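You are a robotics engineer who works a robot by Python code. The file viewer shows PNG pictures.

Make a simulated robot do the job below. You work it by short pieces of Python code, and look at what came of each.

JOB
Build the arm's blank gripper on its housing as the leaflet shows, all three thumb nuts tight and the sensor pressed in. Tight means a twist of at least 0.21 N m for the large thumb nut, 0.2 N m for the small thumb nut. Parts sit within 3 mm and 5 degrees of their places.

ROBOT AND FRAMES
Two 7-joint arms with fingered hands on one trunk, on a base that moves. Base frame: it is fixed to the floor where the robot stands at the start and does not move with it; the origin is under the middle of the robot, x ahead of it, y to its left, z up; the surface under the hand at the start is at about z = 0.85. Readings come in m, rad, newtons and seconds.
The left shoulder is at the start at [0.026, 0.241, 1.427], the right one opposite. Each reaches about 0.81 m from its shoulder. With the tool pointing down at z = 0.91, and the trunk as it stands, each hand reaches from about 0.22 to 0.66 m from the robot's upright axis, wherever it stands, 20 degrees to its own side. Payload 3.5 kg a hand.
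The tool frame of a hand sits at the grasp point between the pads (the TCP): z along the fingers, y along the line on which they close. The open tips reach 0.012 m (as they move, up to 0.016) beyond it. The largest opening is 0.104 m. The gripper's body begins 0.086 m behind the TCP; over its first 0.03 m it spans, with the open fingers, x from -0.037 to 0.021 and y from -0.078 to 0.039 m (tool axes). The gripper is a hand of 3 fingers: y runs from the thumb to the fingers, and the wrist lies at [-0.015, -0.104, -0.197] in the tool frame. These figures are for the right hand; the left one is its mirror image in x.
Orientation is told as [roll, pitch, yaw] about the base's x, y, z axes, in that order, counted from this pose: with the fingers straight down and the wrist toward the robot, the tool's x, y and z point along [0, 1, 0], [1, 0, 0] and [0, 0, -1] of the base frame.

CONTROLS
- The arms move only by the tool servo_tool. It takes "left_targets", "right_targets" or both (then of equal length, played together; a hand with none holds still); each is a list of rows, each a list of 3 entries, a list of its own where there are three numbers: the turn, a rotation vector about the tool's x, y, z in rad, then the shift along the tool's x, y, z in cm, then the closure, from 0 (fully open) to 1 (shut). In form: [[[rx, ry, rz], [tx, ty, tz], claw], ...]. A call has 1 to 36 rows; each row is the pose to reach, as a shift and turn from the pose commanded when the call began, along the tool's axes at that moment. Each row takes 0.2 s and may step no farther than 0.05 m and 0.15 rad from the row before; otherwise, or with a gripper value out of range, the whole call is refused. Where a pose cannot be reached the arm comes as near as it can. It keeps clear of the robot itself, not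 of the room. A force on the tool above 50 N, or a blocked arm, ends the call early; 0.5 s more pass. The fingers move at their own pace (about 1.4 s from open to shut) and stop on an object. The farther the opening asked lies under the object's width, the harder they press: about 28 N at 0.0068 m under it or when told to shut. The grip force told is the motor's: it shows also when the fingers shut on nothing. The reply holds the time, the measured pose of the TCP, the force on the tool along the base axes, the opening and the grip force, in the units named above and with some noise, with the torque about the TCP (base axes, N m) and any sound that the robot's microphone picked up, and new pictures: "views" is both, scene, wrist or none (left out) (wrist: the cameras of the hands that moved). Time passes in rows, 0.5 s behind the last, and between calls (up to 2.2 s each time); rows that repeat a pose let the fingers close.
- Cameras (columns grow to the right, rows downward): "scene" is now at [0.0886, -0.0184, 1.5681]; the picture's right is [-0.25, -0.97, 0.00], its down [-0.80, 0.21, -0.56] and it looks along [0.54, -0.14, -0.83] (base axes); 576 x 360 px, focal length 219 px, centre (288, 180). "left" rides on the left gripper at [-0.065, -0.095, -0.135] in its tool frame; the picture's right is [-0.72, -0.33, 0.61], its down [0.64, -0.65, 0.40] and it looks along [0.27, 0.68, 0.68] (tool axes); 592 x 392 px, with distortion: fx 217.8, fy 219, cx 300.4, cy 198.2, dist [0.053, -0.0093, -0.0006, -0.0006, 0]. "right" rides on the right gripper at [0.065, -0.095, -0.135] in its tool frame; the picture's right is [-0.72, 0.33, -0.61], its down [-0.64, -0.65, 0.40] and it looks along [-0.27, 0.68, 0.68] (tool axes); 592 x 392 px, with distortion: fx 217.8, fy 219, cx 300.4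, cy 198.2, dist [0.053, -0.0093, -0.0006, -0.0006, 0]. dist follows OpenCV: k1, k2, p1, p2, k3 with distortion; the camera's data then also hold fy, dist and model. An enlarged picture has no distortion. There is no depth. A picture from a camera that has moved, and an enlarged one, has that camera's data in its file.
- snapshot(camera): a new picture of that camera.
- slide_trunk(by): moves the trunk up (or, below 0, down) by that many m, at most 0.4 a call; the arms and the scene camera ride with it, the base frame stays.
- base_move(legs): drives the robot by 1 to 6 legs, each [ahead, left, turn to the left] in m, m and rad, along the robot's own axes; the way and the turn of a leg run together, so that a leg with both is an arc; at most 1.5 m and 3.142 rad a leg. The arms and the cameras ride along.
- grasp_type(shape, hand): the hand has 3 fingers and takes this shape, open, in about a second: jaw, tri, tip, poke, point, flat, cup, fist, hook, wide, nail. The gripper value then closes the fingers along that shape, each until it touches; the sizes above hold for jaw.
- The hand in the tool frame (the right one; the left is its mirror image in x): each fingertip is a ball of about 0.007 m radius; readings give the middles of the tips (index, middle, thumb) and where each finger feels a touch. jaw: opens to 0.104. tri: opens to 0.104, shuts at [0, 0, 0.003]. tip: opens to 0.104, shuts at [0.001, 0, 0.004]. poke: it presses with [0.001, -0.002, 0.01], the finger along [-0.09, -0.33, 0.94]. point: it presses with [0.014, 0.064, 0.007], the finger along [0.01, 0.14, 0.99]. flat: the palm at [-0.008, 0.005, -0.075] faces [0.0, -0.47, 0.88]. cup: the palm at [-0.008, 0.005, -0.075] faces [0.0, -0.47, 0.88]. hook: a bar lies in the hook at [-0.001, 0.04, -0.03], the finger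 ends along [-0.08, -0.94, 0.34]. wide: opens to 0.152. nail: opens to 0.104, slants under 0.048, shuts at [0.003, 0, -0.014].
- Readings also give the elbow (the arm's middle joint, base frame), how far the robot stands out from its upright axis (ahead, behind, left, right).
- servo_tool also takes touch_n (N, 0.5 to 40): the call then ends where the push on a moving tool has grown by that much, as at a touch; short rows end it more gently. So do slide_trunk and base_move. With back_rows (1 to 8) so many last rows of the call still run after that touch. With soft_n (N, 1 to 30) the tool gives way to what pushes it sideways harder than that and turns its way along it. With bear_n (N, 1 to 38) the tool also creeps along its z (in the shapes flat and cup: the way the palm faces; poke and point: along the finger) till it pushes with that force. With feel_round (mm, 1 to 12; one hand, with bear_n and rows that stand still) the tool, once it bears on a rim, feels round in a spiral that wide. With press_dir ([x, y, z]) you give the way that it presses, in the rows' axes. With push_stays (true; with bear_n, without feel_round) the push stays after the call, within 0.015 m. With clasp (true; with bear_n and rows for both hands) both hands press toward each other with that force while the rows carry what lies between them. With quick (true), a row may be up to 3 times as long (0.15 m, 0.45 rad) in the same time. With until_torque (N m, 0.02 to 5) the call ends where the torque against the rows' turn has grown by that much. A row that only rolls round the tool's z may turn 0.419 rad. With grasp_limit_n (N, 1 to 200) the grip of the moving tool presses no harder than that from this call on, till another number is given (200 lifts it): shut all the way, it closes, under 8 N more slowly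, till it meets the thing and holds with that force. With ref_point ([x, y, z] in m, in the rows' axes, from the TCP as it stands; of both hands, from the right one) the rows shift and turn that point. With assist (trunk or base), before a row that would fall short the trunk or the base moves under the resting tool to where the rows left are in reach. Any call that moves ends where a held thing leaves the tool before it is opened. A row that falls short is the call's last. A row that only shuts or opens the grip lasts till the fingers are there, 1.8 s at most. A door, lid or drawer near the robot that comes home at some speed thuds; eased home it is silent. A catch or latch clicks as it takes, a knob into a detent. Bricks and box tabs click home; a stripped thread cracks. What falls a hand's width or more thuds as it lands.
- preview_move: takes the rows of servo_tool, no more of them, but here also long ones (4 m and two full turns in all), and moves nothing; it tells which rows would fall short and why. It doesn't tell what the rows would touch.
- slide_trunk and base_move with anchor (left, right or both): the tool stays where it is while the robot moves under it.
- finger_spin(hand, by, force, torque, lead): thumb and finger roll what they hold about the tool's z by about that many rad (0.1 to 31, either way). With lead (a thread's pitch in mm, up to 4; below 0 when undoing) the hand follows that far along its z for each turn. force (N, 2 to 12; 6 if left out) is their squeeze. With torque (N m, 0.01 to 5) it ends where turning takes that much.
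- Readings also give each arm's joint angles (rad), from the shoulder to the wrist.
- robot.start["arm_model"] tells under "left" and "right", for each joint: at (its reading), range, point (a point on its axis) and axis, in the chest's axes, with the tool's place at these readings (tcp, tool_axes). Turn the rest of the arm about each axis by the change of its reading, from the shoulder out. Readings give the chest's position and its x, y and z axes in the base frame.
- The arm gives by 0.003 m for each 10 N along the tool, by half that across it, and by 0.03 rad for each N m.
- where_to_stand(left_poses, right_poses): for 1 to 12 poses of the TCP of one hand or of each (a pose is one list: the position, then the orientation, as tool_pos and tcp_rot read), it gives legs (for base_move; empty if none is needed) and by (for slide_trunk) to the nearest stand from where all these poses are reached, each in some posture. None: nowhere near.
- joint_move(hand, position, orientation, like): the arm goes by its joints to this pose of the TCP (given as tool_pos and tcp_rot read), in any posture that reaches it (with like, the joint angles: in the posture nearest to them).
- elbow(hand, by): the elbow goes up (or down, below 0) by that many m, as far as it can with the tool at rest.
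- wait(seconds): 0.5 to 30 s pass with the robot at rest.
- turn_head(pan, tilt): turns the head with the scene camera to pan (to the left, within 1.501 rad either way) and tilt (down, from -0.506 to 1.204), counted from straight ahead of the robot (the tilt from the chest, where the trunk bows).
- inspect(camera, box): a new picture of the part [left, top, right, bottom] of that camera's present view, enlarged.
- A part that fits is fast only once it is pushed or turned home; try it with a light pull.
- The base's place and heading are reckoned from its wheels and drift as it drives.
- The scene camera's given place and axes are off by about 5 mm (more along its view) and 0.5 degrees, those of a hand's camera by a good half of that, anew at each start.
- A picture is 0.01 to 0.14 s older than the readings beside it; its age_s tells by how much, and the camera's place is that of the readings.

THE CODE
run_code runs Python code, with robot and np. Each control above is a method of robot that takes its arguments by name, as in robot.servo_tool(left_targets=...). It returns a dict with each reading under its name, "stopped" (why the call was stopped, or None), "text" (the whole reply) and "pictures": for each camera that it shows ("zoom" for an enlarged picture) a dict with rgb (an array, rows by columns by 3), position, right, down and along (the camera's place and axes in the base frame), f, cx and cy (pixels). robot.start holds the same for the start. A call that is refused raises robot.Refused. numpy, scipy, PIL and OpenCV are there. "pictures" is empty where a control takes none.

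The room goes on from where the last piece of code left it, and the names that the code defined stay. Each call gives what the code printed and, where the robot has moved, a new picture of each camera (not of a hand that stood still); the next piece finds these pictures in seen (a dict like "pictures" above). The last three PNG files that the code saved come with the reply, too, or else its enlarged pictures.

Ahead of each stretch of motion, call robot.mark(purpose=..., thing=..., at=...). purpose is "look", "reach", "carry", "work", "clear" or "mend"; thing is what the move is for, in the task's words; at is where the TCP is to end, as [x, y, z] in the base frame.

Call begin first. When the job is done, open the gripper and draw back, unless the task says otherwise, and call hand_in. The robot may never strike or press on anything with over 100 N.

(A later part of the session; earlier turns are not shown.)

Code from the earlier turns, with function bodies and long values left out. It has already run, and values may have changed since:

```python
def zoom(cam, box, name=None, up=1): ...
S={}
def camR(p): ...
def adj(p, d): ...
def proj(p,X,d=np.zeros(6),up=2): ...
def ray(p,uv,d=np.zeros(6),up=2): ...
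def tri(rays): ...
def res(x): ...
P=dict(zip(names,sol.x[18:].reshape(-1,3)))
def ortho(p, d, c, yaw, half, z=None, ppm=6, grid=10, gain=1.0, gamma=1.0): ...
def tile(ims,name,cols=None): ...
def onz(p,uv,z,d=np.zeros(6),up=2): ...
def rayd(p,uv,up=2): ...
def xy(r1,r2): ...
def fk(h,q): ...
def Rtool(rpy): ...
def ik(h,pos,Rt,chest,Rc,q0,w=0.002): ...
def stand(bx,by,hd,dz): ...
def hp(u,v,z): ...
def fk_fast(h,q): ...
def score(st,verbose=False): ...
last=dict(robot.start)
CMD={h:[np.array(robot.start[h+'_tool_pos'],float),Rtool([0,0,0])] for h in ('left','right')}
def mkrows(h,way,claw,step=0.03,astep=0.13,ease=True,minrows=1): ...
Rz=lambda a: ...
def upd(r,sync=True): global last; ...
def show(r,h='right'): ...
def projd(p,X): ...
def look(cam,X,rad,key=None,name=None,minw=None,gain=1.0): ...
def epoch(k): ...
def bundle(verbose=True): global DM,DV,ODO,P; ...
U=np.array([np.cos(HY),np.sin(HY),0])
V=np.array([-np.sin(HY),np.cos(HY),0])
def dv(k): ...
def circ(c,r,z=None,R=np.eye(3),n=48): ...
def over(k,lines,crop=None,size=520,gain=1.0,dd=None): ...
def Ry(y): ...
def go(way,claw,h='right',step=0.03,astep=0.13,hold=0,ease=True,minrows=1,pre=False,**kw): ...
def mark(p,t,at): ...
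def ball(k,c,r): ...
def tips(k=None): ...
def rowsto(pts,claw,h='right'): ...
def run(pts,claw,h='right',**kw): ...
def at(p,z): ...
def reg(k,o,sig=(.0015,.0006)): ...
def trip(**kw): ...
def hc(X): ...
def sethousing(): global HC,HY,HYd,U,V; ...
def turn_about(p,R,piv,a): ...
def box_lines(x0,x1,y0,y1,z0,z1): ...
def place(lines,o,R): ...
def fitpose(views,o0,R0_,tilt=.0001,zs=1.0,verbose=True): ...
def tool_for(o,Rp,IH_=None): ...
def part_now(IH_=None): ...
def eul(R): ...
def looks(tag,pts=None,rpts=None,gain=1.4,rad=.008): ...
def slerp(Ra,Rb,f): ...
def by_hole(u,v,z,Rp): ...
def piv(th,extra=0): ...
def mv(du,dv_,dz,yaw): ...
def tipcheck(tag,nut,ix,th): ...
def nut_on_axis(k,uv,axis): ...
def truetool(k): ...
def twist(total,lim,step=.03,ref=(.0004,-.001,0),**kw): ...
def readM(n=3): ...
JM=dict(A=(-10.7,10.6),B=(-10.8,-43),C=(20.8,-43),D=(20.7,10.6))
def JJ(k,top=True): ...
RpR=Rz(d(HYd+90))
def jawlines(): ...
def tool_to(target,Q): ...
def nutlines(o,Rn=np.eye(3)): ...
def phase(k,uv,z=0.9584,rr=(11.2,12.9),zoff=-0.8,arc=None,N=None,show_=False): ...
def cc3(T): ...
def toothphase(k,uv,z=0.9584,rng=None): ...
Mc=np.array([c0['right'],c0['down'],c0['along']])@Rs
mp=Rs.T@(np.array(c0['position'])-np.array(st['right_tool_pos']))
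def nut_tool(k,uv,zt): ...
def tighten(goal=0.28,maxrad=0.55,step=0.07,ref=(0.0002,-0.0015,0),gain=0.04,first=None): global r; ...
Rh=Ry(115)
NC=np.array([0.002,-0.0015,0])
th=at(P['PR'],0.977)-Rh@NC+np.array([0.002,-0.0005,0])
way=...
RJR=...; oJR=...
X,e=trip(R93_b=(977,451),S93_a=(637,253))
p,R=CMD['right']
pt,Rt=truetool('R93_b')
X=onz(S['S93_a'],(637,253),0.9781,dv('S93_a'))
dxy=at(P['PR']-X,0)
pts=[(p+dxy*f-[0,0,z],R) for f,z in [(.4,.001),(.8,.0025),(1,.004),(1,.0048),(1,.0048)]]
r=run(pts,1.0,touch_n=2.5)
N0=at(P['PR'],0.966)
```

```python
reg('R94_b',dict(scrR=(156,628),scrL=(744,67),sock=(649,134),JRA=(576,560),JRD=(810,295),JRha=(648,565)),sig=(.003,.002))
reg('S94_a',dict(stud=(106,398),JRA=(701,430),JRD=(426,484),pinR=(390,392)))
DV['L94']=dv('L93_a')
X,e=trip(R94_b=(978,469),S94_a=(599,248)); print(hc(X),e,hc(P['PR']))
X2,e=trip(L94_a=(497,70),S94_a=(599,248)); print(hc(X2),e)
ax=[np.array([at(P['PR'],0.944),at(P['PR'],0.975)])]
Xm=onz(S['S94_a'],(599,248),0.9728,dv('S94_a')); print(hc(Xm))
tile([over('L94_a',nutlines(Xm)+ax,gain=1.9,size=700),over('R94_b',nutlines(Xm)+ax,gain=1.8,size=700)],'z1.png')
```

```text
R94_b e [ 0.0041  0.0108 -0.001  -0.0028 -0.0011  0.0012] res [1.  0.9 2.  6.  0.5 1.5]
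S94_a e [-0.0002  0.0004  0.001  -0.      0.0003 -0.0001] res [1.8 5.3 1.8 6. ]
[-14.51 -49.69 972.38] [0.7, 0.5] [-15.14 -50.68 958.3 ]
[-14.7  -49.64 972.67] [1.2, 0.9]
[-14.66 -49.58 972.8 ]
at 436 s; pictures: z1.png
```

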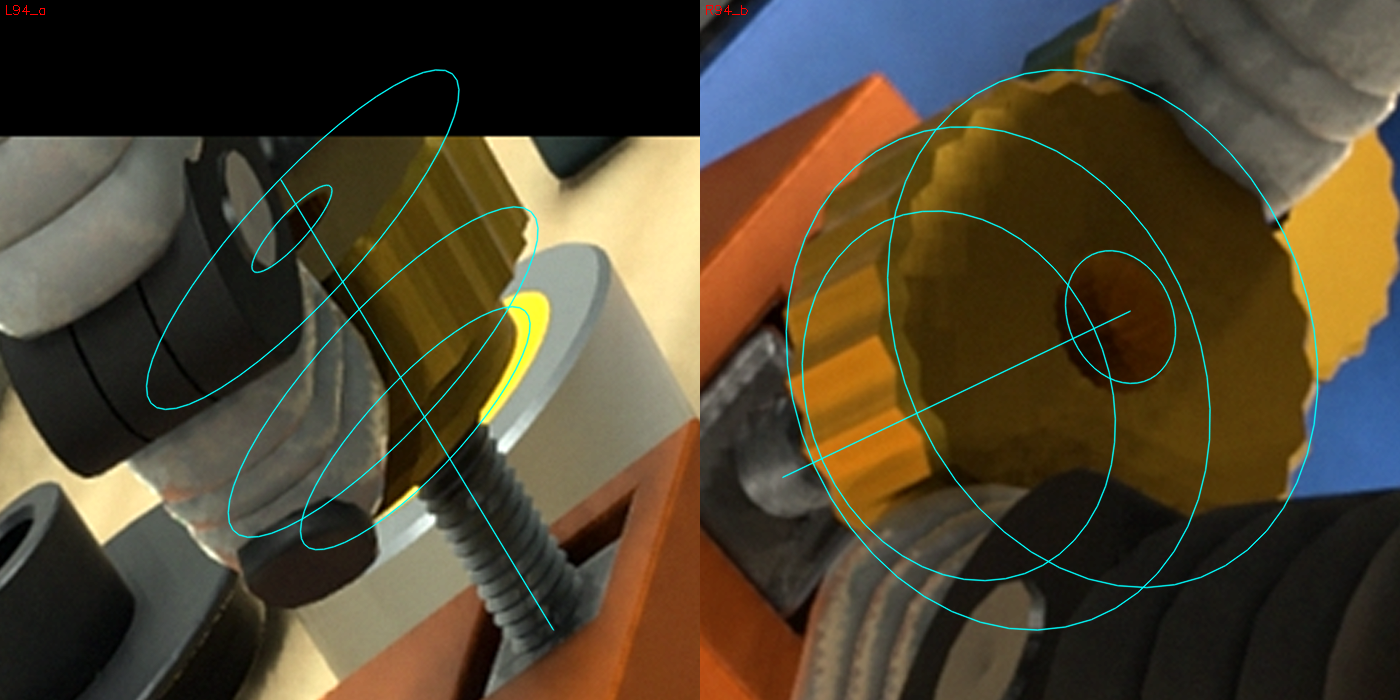

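```python
p,R=CMD['right']
dxy=-U*0.0003-V*0.0006
zs=[0.0003,0.0008]+list(0.0008+np.arange(1,13)*0.001)
pts=[(p+dxy*min(1,(i+1)/2)-[0,0,z],R) for i,z in enumerate(zs)]
r=run(pts,1.0,touch_n=2.5); print('down',p[2]-CMD['right'][0][2],r['right_fingertips'])
N0=at(P['PR'],0.960)
look('right',[N0],.028,'R95_a','z1.png',gain=1.6)
look('left',[N0,P['PR']-[0,0,.013],N0+[0,0,.008]],.024,'L95_a','z2.png',gain=1.7)
look('scene',[N0,P['PR']-[0,0,.013],N0+[0,0,.008]],.03,'S95_a','z3.png',gain=1.4)
```

```text
t 438.7 stop stopped in row 13 (right hand): the force on the tool changed by as much as was asked; the commanded pose now lies on the row's line, as far along as the tool got pos [0.4333, -0.1021, 0.9622] rot [  0.34   0.   115.11] F [0.8, -1.0, 0.7] M [0.03, 0.02, -0.01] gap 0.0226 grip 4.3
   | right_touch: [[-0.0002, 0.0104, 0.0043], -, [0.0017, -0.0125, 0.0033]]
   | right joints allow a turn about the tool's z of: [2.443, -2.967]
   | stopped in row 13 (right hand): the force on the tool changed by as much as was asked; the commanded pose now lies on the row's line, as far along as the tool got
down 0.011599999999999944 [[0.0009, 0.0168, 0.0047], [-0.0078, -0.0025, -0.0546], [0.0014, -0.0182, 0.003]]
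at 439 s; pictures: scene, right, z1.png, z2.png, z3.png
```

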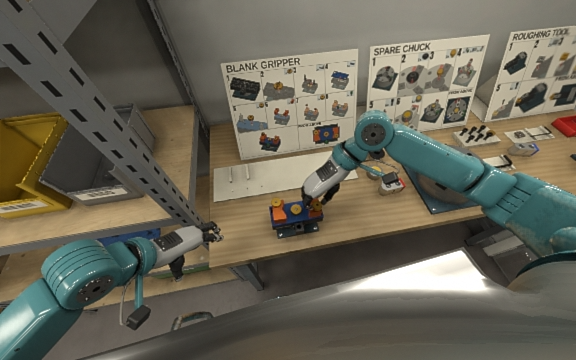

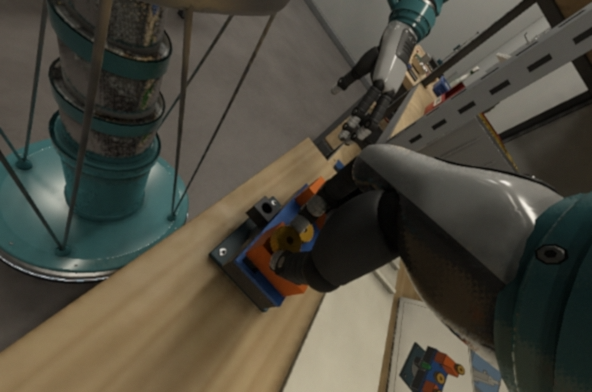

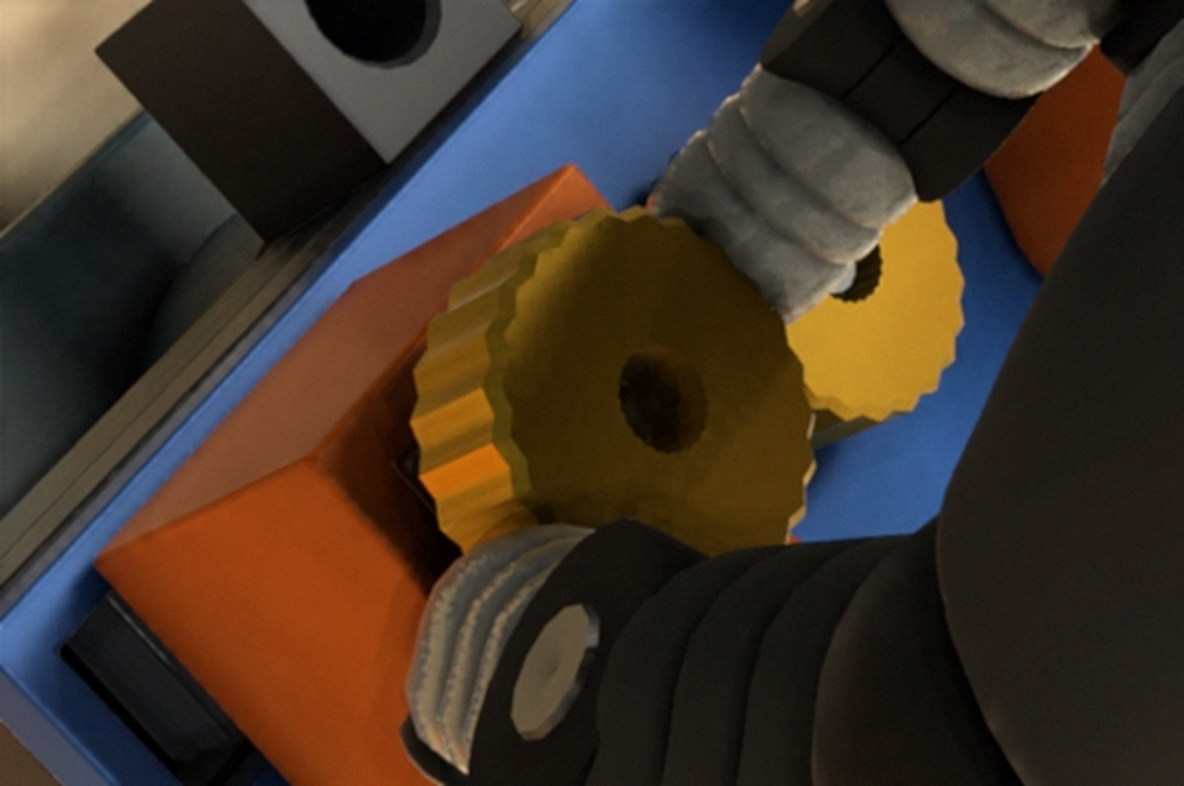

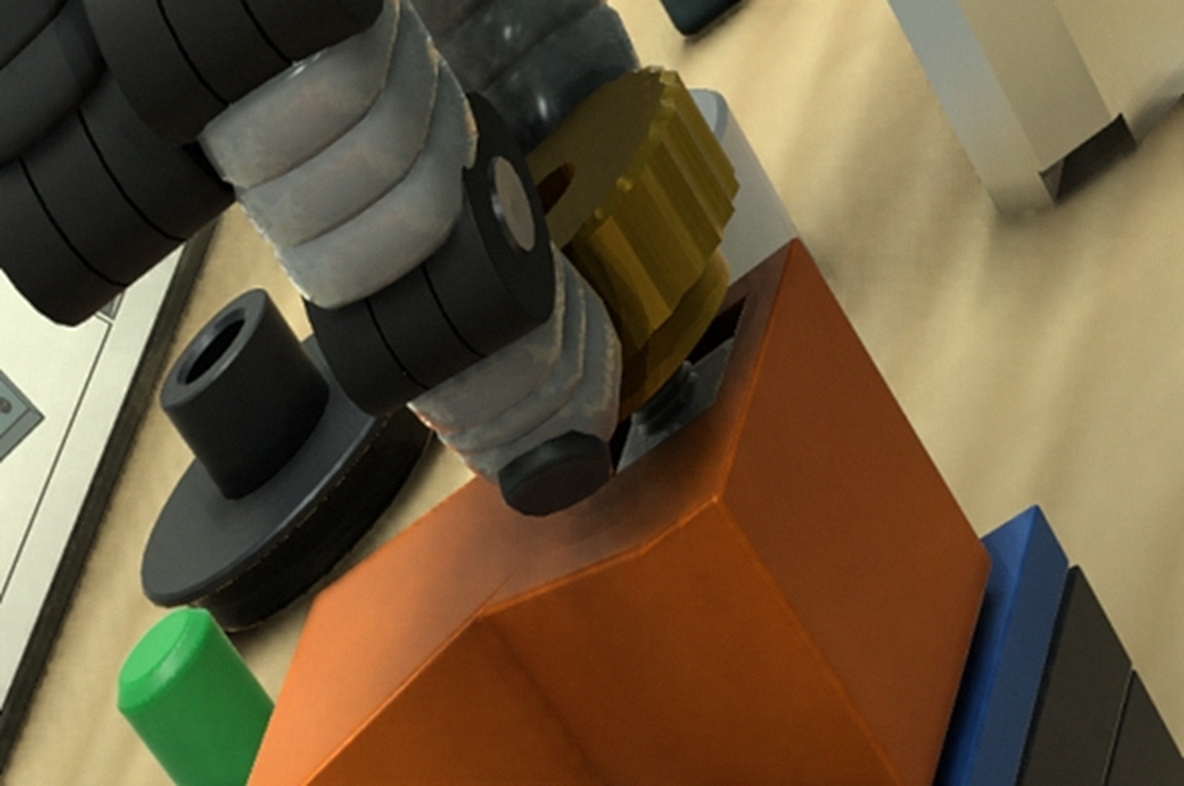

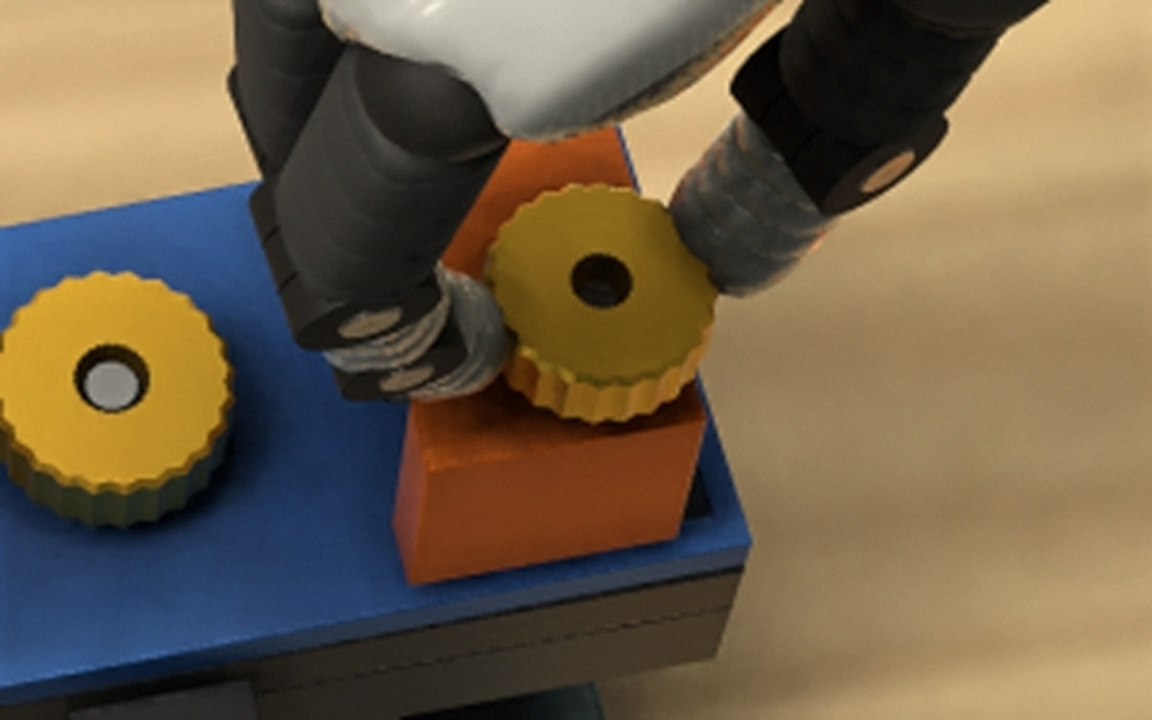

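```python
p,R=CMD['right']
print(nut_tool('R95_a',(663,398),0.2).round(1))
mark('work','small thumb nut (right)',p-[0,0,.004])
r=run([(p+R@np.array([0.0006,0,0]),R),(p+R@np.array([0.0012,0,0]),R)],1.0)
r=upd(robot.finger_spin(hand='right',by=18.5,force=6,torque=0.05,lead=1.0)); show(r); print(r['right_fingertips'])
N0=at(P['PR'],0.958)
look('right',[N0],.028,'R96_a','z1.png',gain=1.6)
look('left',[N0,P['PR']-[0,0,.013],N0+[0,0,.008]],.024,'L96_a','z2.png',gain=1.7)
look('scene',[N0,P['PR']-[0,0,.013],N0+[0,0,.008]],.03,'S96_a','z3.png',gain=1.4)
```

```text
[ 2.6 -3.5  0.2]
t 439.4 stop None pos [0.4325, -0.1025, 0.9625] rot [  0.34   0.   115.11] F [-0.3, -1.6, -0.3] M [0.01, 0.04, -0.02] gap 0.0229 grip 3.2
   | right_touch: [[-0.0002, 0.0118, 0.0041], -, [0.0021, -0.0133, 0.0023]]
   | right joints allow a turn about the tool's z of: [2.443, -2.967]
t 489.0 stop the twist at the wrist rose to the torque asked for pos [0.4315, -0.1021, 0.9588] rot [  0.34   0.   115.11] F [-0.4, -0.5, -0.4] M [-0.03, 0.03, 0.04] gap 0.0325 grip 0.1
   | fingers rolled: 18.221
   | strokes: 25
   | stopped: the twist at the wrist rose to the torque asked for
[[0.0015, 0.0223, 0.0037], [-0.0086, -0.0016, -0.0467], [-0.0013, -0.0223, 0.0022]]
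at 489 s; pictures: scene, right, z1.png, z2.png, z3.png
```

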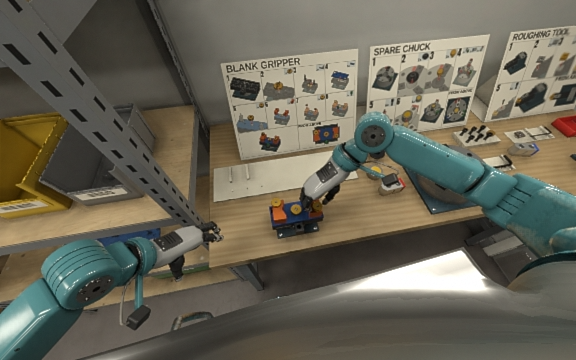

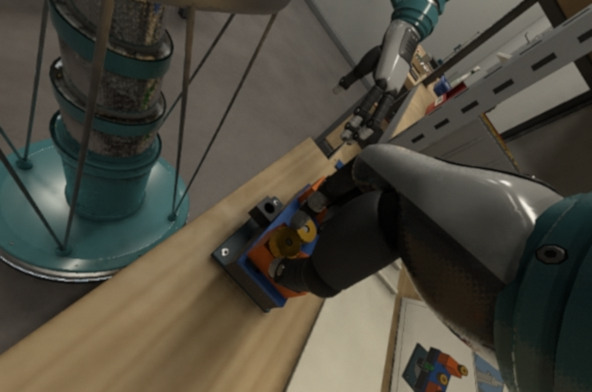

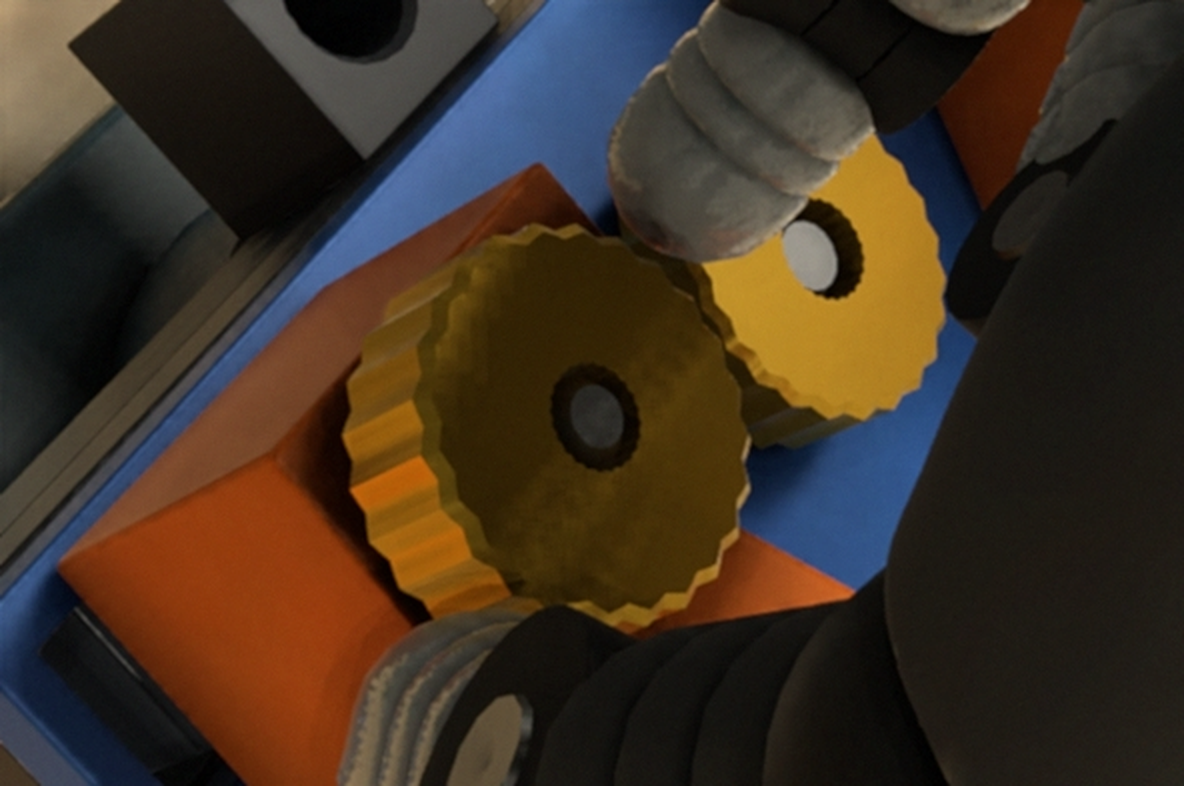

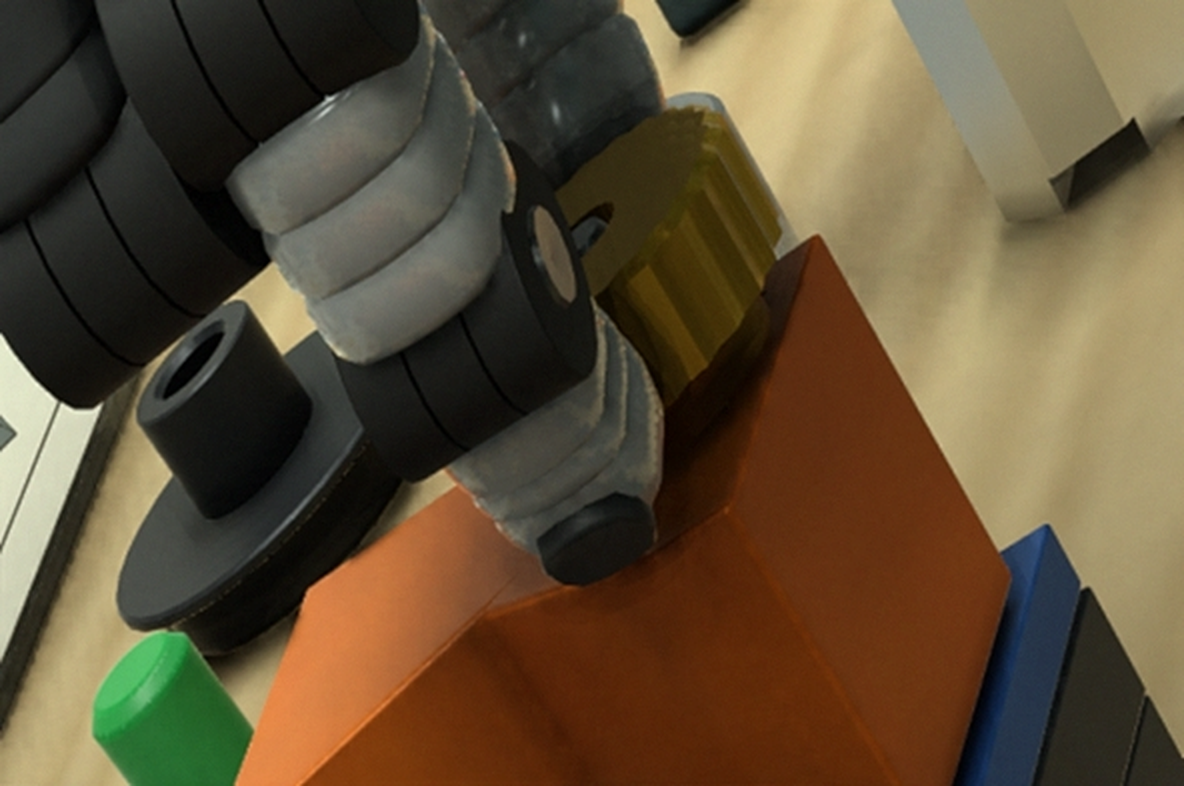

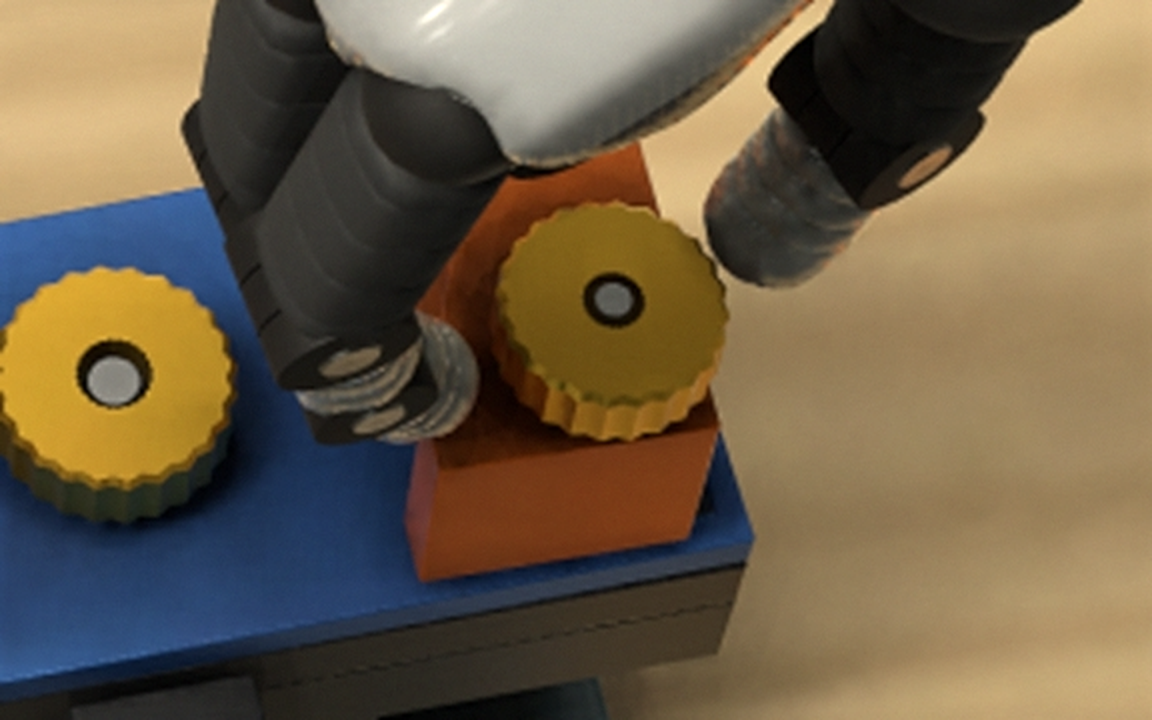

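```python
p,R=CMD['right']
DV['S96']=dv('S94_a')
n_=onz(S['S96_a'],(613,299),0.9584,dv('S96_a')); print(hc(n_))
for zt in (-.5,.5): print(nut_tool('R96_a',(596,417),zt).round(1))
print(np.round([R.T@(onz(S['S96_a'],uv,0.955,dv('S96_a'))-n_)*1000 for uv in [(420,383),(764,228)]],1))
DV['L96']=dv('L93_a'); N_,e=trip(S96_a=(613,299),L96_a=(588,232)); print(hc(N_),e)
print('phase',toothphase('S96_a',(613,299),rng=[(-110,-70),(-130,-90)]))
```

```text
[-16.09 -51.63 958.4 ]
[ 3.1 -6.  -0.5]
[ 2.6 -5.3  0.5]
[[ -0.4  22.9   3.4]
 [ -2.8 -20.6   3.4]]
[-16.5  -51.68 958.57] [3.0, 4.4]
phase [(np.float64(2.5), np.float64(5.1)), (np.float64(2.0), np.float64(2.5))]
at 489 s; pictures: none, as the robot has not moved
```

```python
q=p+R@np.array([0.0019,-0.0014,0.0003])
r=run([((p+q)/2,R),(q,R),(q,R)],0.66); print(r['right_fingertips'])
look('right',[N0],.028,'R97_a','z1.png',gain=1.6)
look('scene',[N0,P['PR']-[0,0,.013],N0+[0,0,.008]],.03,'S97_a','z2.png',gain=1.4)
```

```text
t 489.7 stop None pos [0.4321, -0.1035, 0.9595] rot [  0.34   0.   115.11] F [-0.4, -0.2, -0.1] M [0.01, 0.02, 0.0] gap 0.036 grip 0.1
   | right joints allow a turn about the tool's z of: [2.443, -2.967]
[[-0.0002, 0.0248, 0.0039], [-0.0091, -0.0039, -0.0474], [-0.0002, -0.0251, 0.0026]]
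at 490 s; pictures: scene, right, z1.png, z2.png
```

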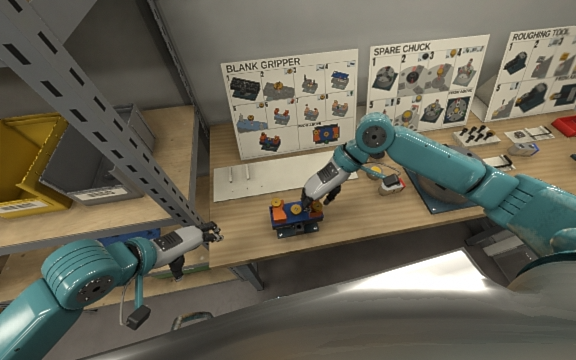

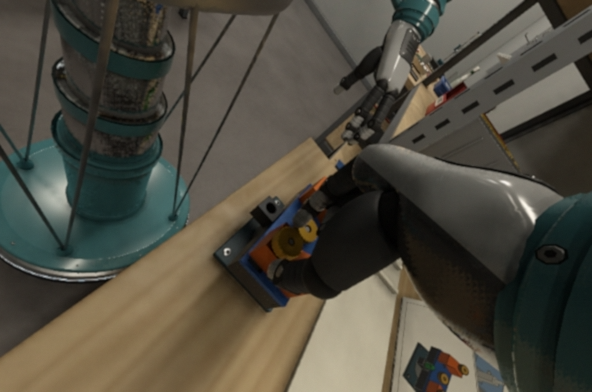

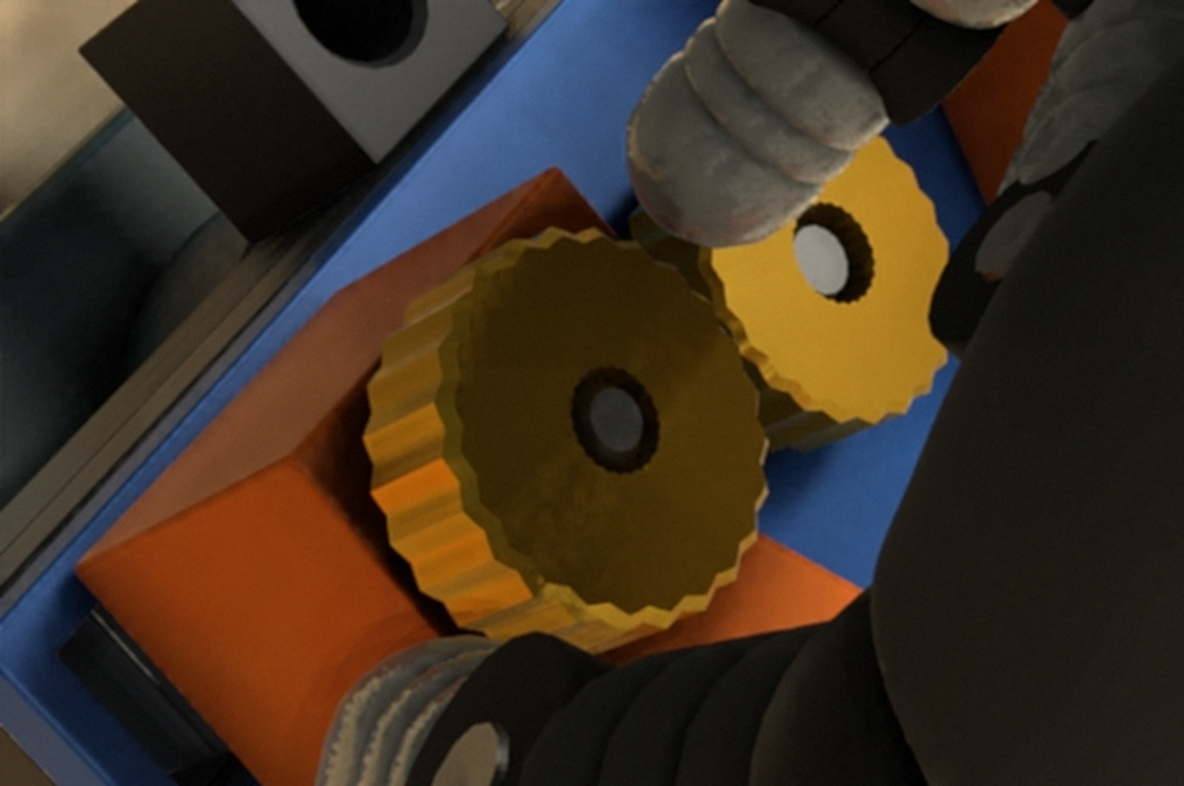

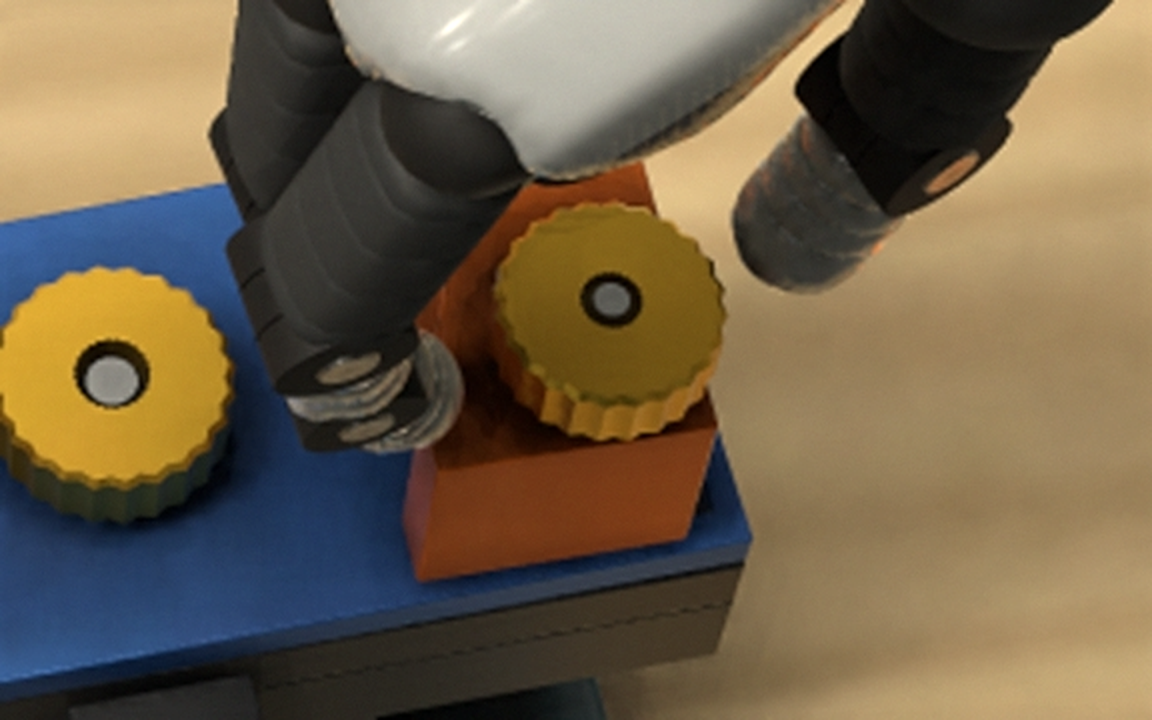

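```python
p,R=CMD['right']
DV['S97']=dv('S94_a')
n_=onz(S['S97_a'],(611,299),0.9584,dv('S97_a')); print(hc(n_))
for zt in (0,1,2): print(nut_tool('R97_a',(615,420),zt).round(1))
print(np.round([R.T@(onz(S['S97_a'],uv,0.955,dv('S97_a'))-n_)*1000 for uv in [(405,391),(794,233)]],1))
look('left',[N0,P['PR']-[0,0,.013],N0+[0,0,.008]],.024,'L97_a','z2.png',gain=1.9)
# depth of the nut from its apparent size, compared with the left nut in a known good grip
def topsize(k,uv,zt):
    z=S[k]; A=np.array([z['right'],z['down'],z['along']]); Rr=np.linalg.solve(A,Mc); pp=np.array(z['position'])-Rr@mp
    return pp+Rr@nut_tool(k,uv,zt)/1000
tile([over(k,nutlines(topsize(k,uv,zt)),gain=2,size=500,dd=DM[2]) for k,uv,zt in [('R87_a',(631,347),0),('R97_a',(615,420),0),('R91_a',(612,395),0)]],'z1.png')
```

```text
[-16.07 -51.56 958.4 ]
[ 1.1 -4.1  0. ]
[ 0.6 -3.4  1. ]
[ 0.2 -2.7  2. ]
[[ -0.1  24.6   3.4]
 [ -0.8 -23.6   3.4]]
at 490 s; pictures: z2.png, z1.png
```

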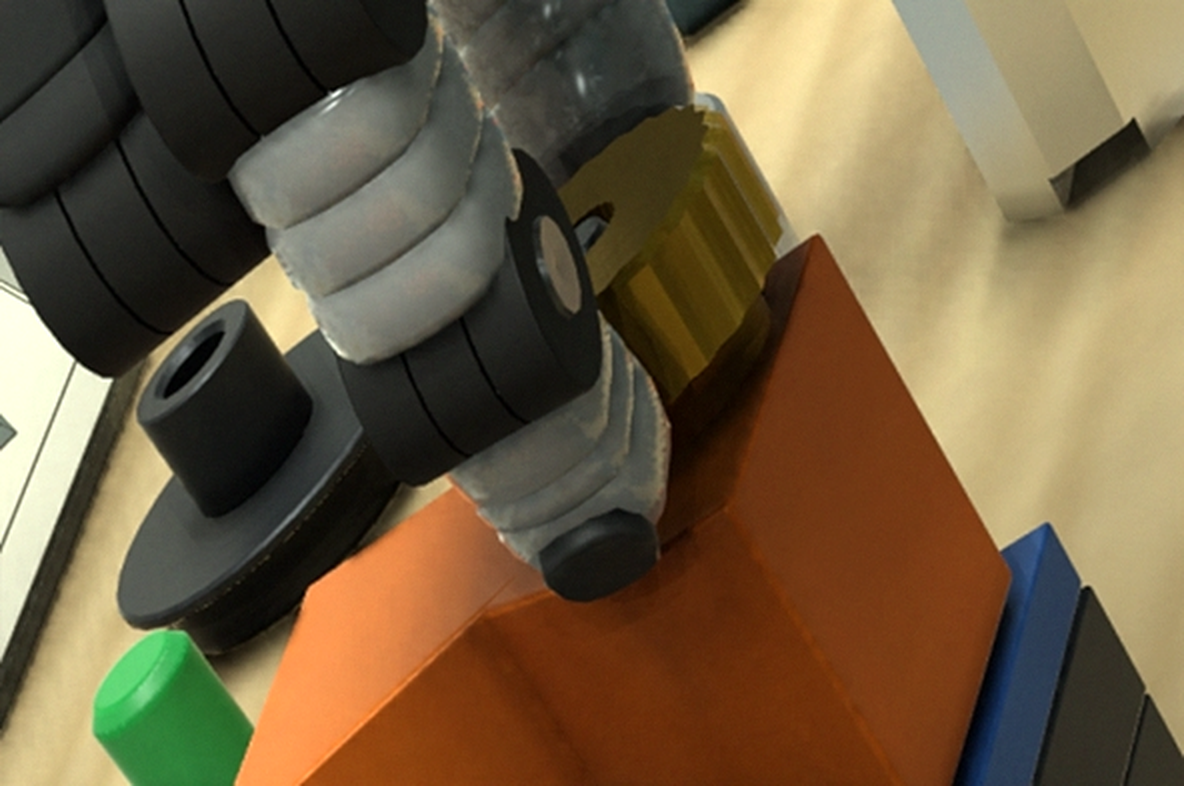

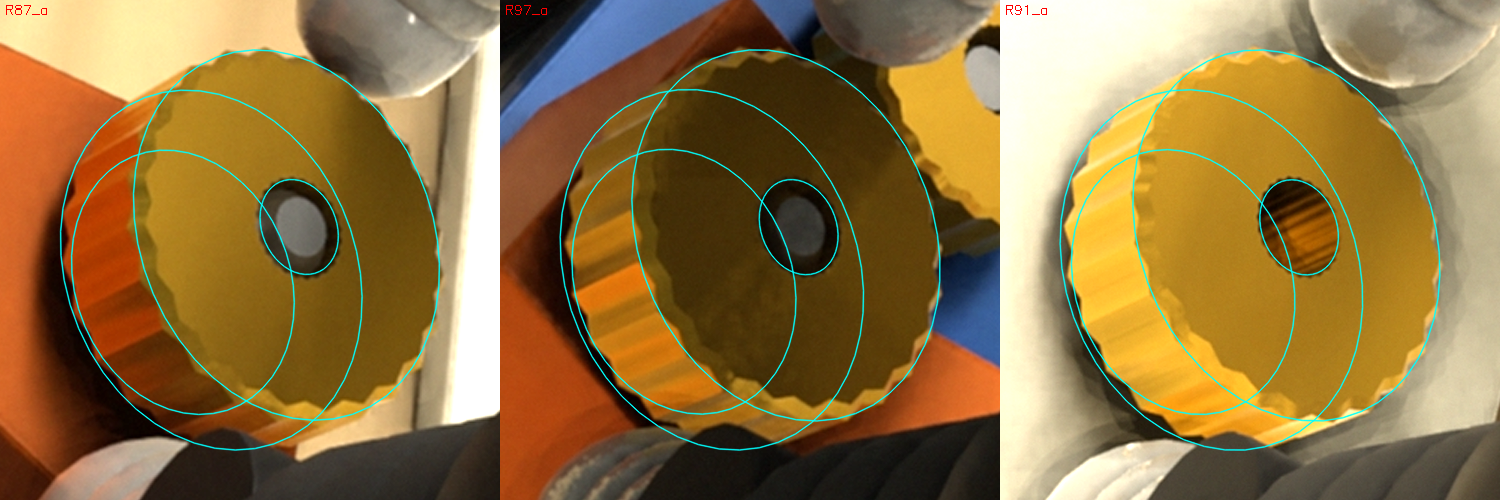

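```python
q=p+R@np.array([0.0002,-0.0003,0.0013])
r=run([((p+q)/2,R),(q,R),(q,R)],0.66,touch_n=3)
p,R=CMD['right']
r=run([(p,R)]*4,1.0,grasp_limit_n=27); print(r['right_fingertips'],r.get('right_mean force'))
look('right',[N0],.028,'R98_a','z1.png',gain=1.8)
look('scene',[N0,P['PR']-[0,0,.013],N0+[0,0,.008]],.03,'S98_a','z2.png',gain=1.4)
```

```text
t 490.5 stop None pos [0.4321, -0.1049, 0.9576] rot [  0.34   0.   115.11] F [0.4, -0.3, 0.7] M [0.02, 0.01, -0.03] gap 0.036 grip 0.1
   | right joints allow a turn about the tool's z of: [2.443, -2.967]
t 492.4 stop None pos [0.4319, -0.1053, 0.9574] rot [  0.34   0.   115.11] F [-0.7, 1.8, 0.1] M [0.01, -0.01, -0.05] gap 0.0174 grip 26.9
   | right_touch: [[0.0008, 0.011, 0.0029], -, [0.0001, -0.0123, 0.0025]]
   | right joints allow a turn about the tool's z of: [2.443, -2.967]
[[0.001, 0.0139, 0.0031], [-0.009, -0.0036, -0.054], [-0.0011, -0.0168, 0.0016]] [-0.03, 0.52, -0.01]
at 492 s; pictures: scene, right, z1.png, z2.png
```

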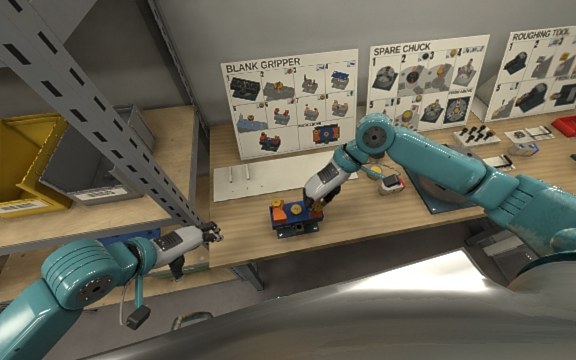

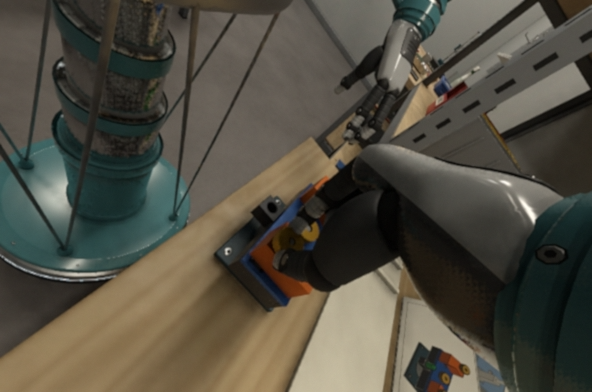

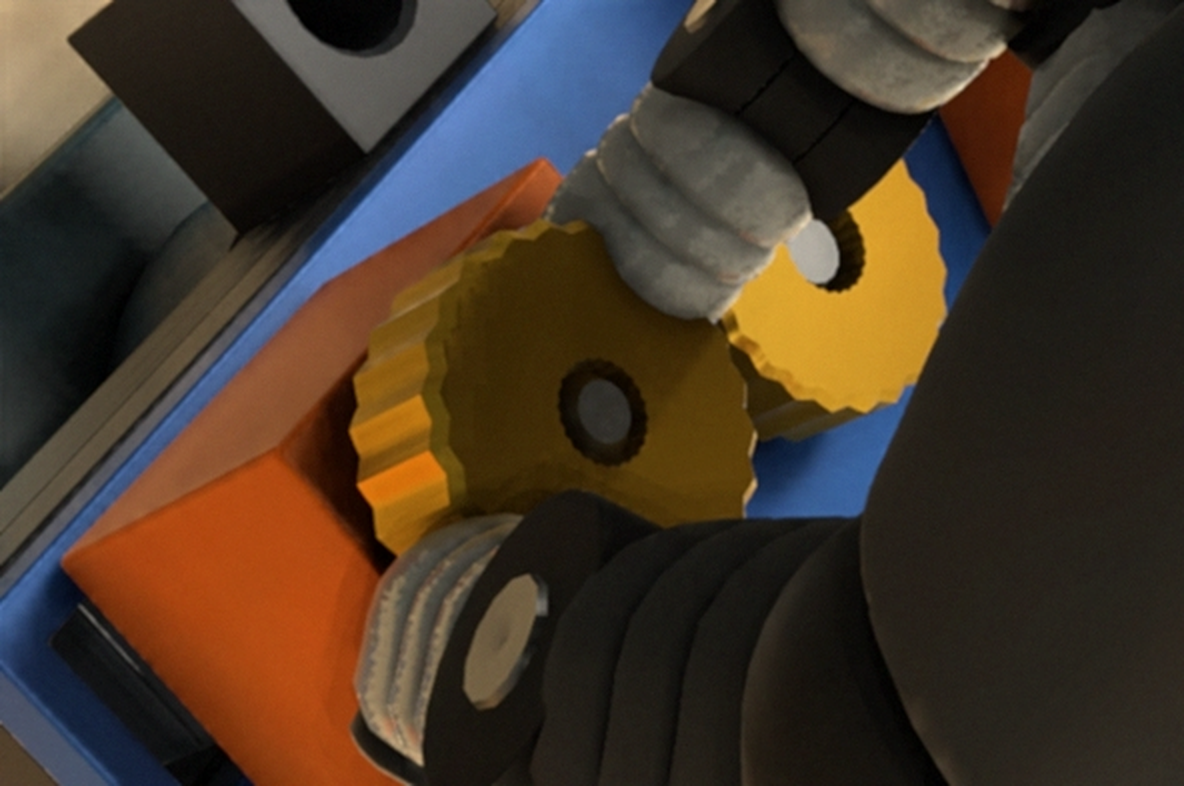

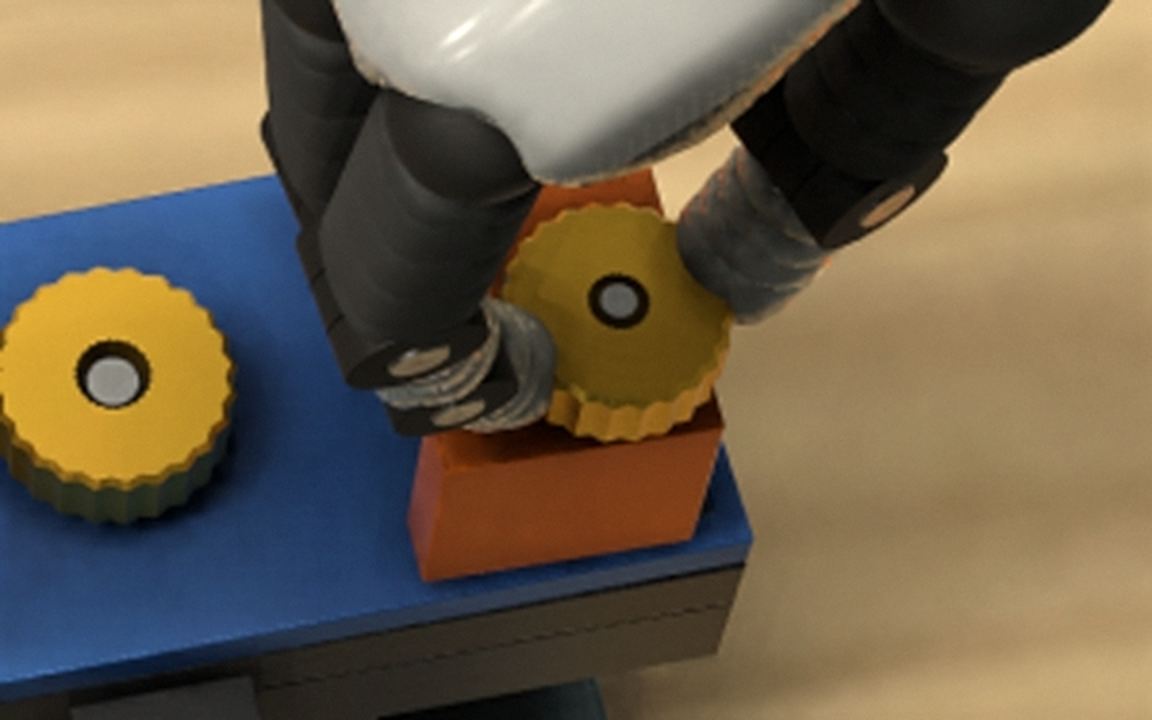

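```python
def tighten(goal=0.28,maxrad=1.4,ref=(0.0002,-0.0015,0),gain=0.04):
    global r
    tot=0; sx=sy=0; hist=[]
    T=np.array(last['right_fingertips']); T0=np.linalg.norm(T[0,:2]-T[2,:2])
    while tot<maxrad:
        st_=0.105 if (not hist or hist[-1]<0.19) else 0.07; n=int(round(st_/0.035))
        rows=[[[0,0,st_*(i+1)/n],[sx*(i+1)/n,sy*(i+1)/n,0],1.0] for i in range(n)]
        r=upd(robot.servo_tool(right_targets=rows,ref_point=list(ref))); tot+=st_
        p,R=CMD['right']; F=R.T@np.array(r['right_force']); T=np.array(r['right_fingertips']); Mz=r['right_moment'][2]; hist.append(Mz)
        print('rad %.2f Mz %.2f F %s pos %s tips %s %s grip %.1f'%(tot,Mz,F.round(1),r['right_tool_pos'],T[0,:2]*1000,T[2,:2]*1000,r['right_gripper_force']),r['stopped'] or '',[l for l in r['text'].split('\n') if 'sound' in l or 'heard' in l])
        if r['stopped'] or T0-np.linalg.norm(T[0,:2]-T[2,:2])>0.0018 or abs(F[0])>6: print('slip or stop'); break
        if len(hist)>1 and (hist[-1]+hist[-2])/2>=goal-0.008: break
        sx=float(np.clip(gain*F[0],-.15,.15)); sy=float(np.clip(0.5*gain*F[1],-.1,.1))
    return hist
mark('work','small thumb nut (right)',CMD['right'][0])
h=tighten()
look('right',[N0],.028,'R99_a','z1.png',gain=1.6)
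look('scene',[P['PL'],P['PR'],P['sock'],P['FR'],P['NL'],P['PL']+U*.015,P['PR']+U*.045-V*.012],.010,'S99_h','z2.png',gain=1.4)
```

```text
rad 0.10 Mz 0.06 F [0.4 1.2 0.2] pos [0.432, -0.1052, 0.9574] tips [ 1.  13.9] [ -2.1 -16.7] grip 26.7  []
rad 0.21 Mz 0.10 F [-0.   0.5 -0.7] pos [0.4319, -0.1054, 0.9577] tips [-0.5 13.5] [ -0.6 -17.2] grip 27.4  []
rad 0.32 Mz 0.12 F [ 0.6 -0.3 -0.2] pos [0.4321, -0.1054, 0.9579] tips [ 0.  14.1] [  0.1 -16.2] grip 26.9  []
rad 0.42 Mz 0.12 F [-0.1 -0.7  0.3] pos [0.432, -0.1044, 0.9587] tips [ 0.  14.1] [  0.1 -16.2] grip 27.0  []
rad 0.53 Mz 0.16 F [ 0.7  0.5 -0.7] pos [0.4321, -0.1045, 0.9588] tips [ 0.  14.1] [ -1.2 -16.1] grip 26.8  []
rad 0.63 Mz 0.16 F [0.1 0.5 0.1] pos [0.432, -0.1045, 0.9587] tips [ 0.  14.1] [ -1.2 -16.1] grip 27.0  []
rad 0.73 Mz 0.16 F [-0.3 -1.5 -0.9] pos [0.4321, -0.1044, 0.9587] tips [ 0.  14.1] [ -1.2 -16.1] grip 27.3  []
rad 0.84 Mz 0.18 F [-0.5 -0.3  0.2] pos [0.4321, -0.1045, 0.9588] tips [ 0.  14.1] [  0. -16.] grip 26.9  []
rad 0.94 Mz 0.22 F [ 1.5 -0.8 -0.3] pos [0.4324, -0.1046, 0.9588] tips [ 1.1 13.9] [  0. -16.] grip 26.5  []
rad 1.01 Mz 0.23 F [-0.   0.7 -0.2] pos [0.432, -0.1046, 0.9589] tips [ 0.7 15.7] [ -1.8 -16.1] grip 27.1  []
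rad 1.08 Mz 0.28 F [0.1 0.1 0.2] pos [0.4319, -0.1045, 0.9589] tips [ 0.7 15.7] [ -1.8 -16.1] grip 26.9  []
rad 1.16 Mz 0.26 F [-0.9 -0.1 -0.9] pos [0.4318, -0.1045, 0.9589] tips [ 0.7 15.7] [ -2.2 -15.7] grip 26.9  []
rad 1.23 Mz 0.29 F [-0.3 -1.1 -0.3] pos [0.4321, -0.1045, 0.9591] tips [ 0.3 13.6] [ -1.  -16.9] grip 27.3  []
at 504 s; pictures: scene, right, z1.png, z2.png
```

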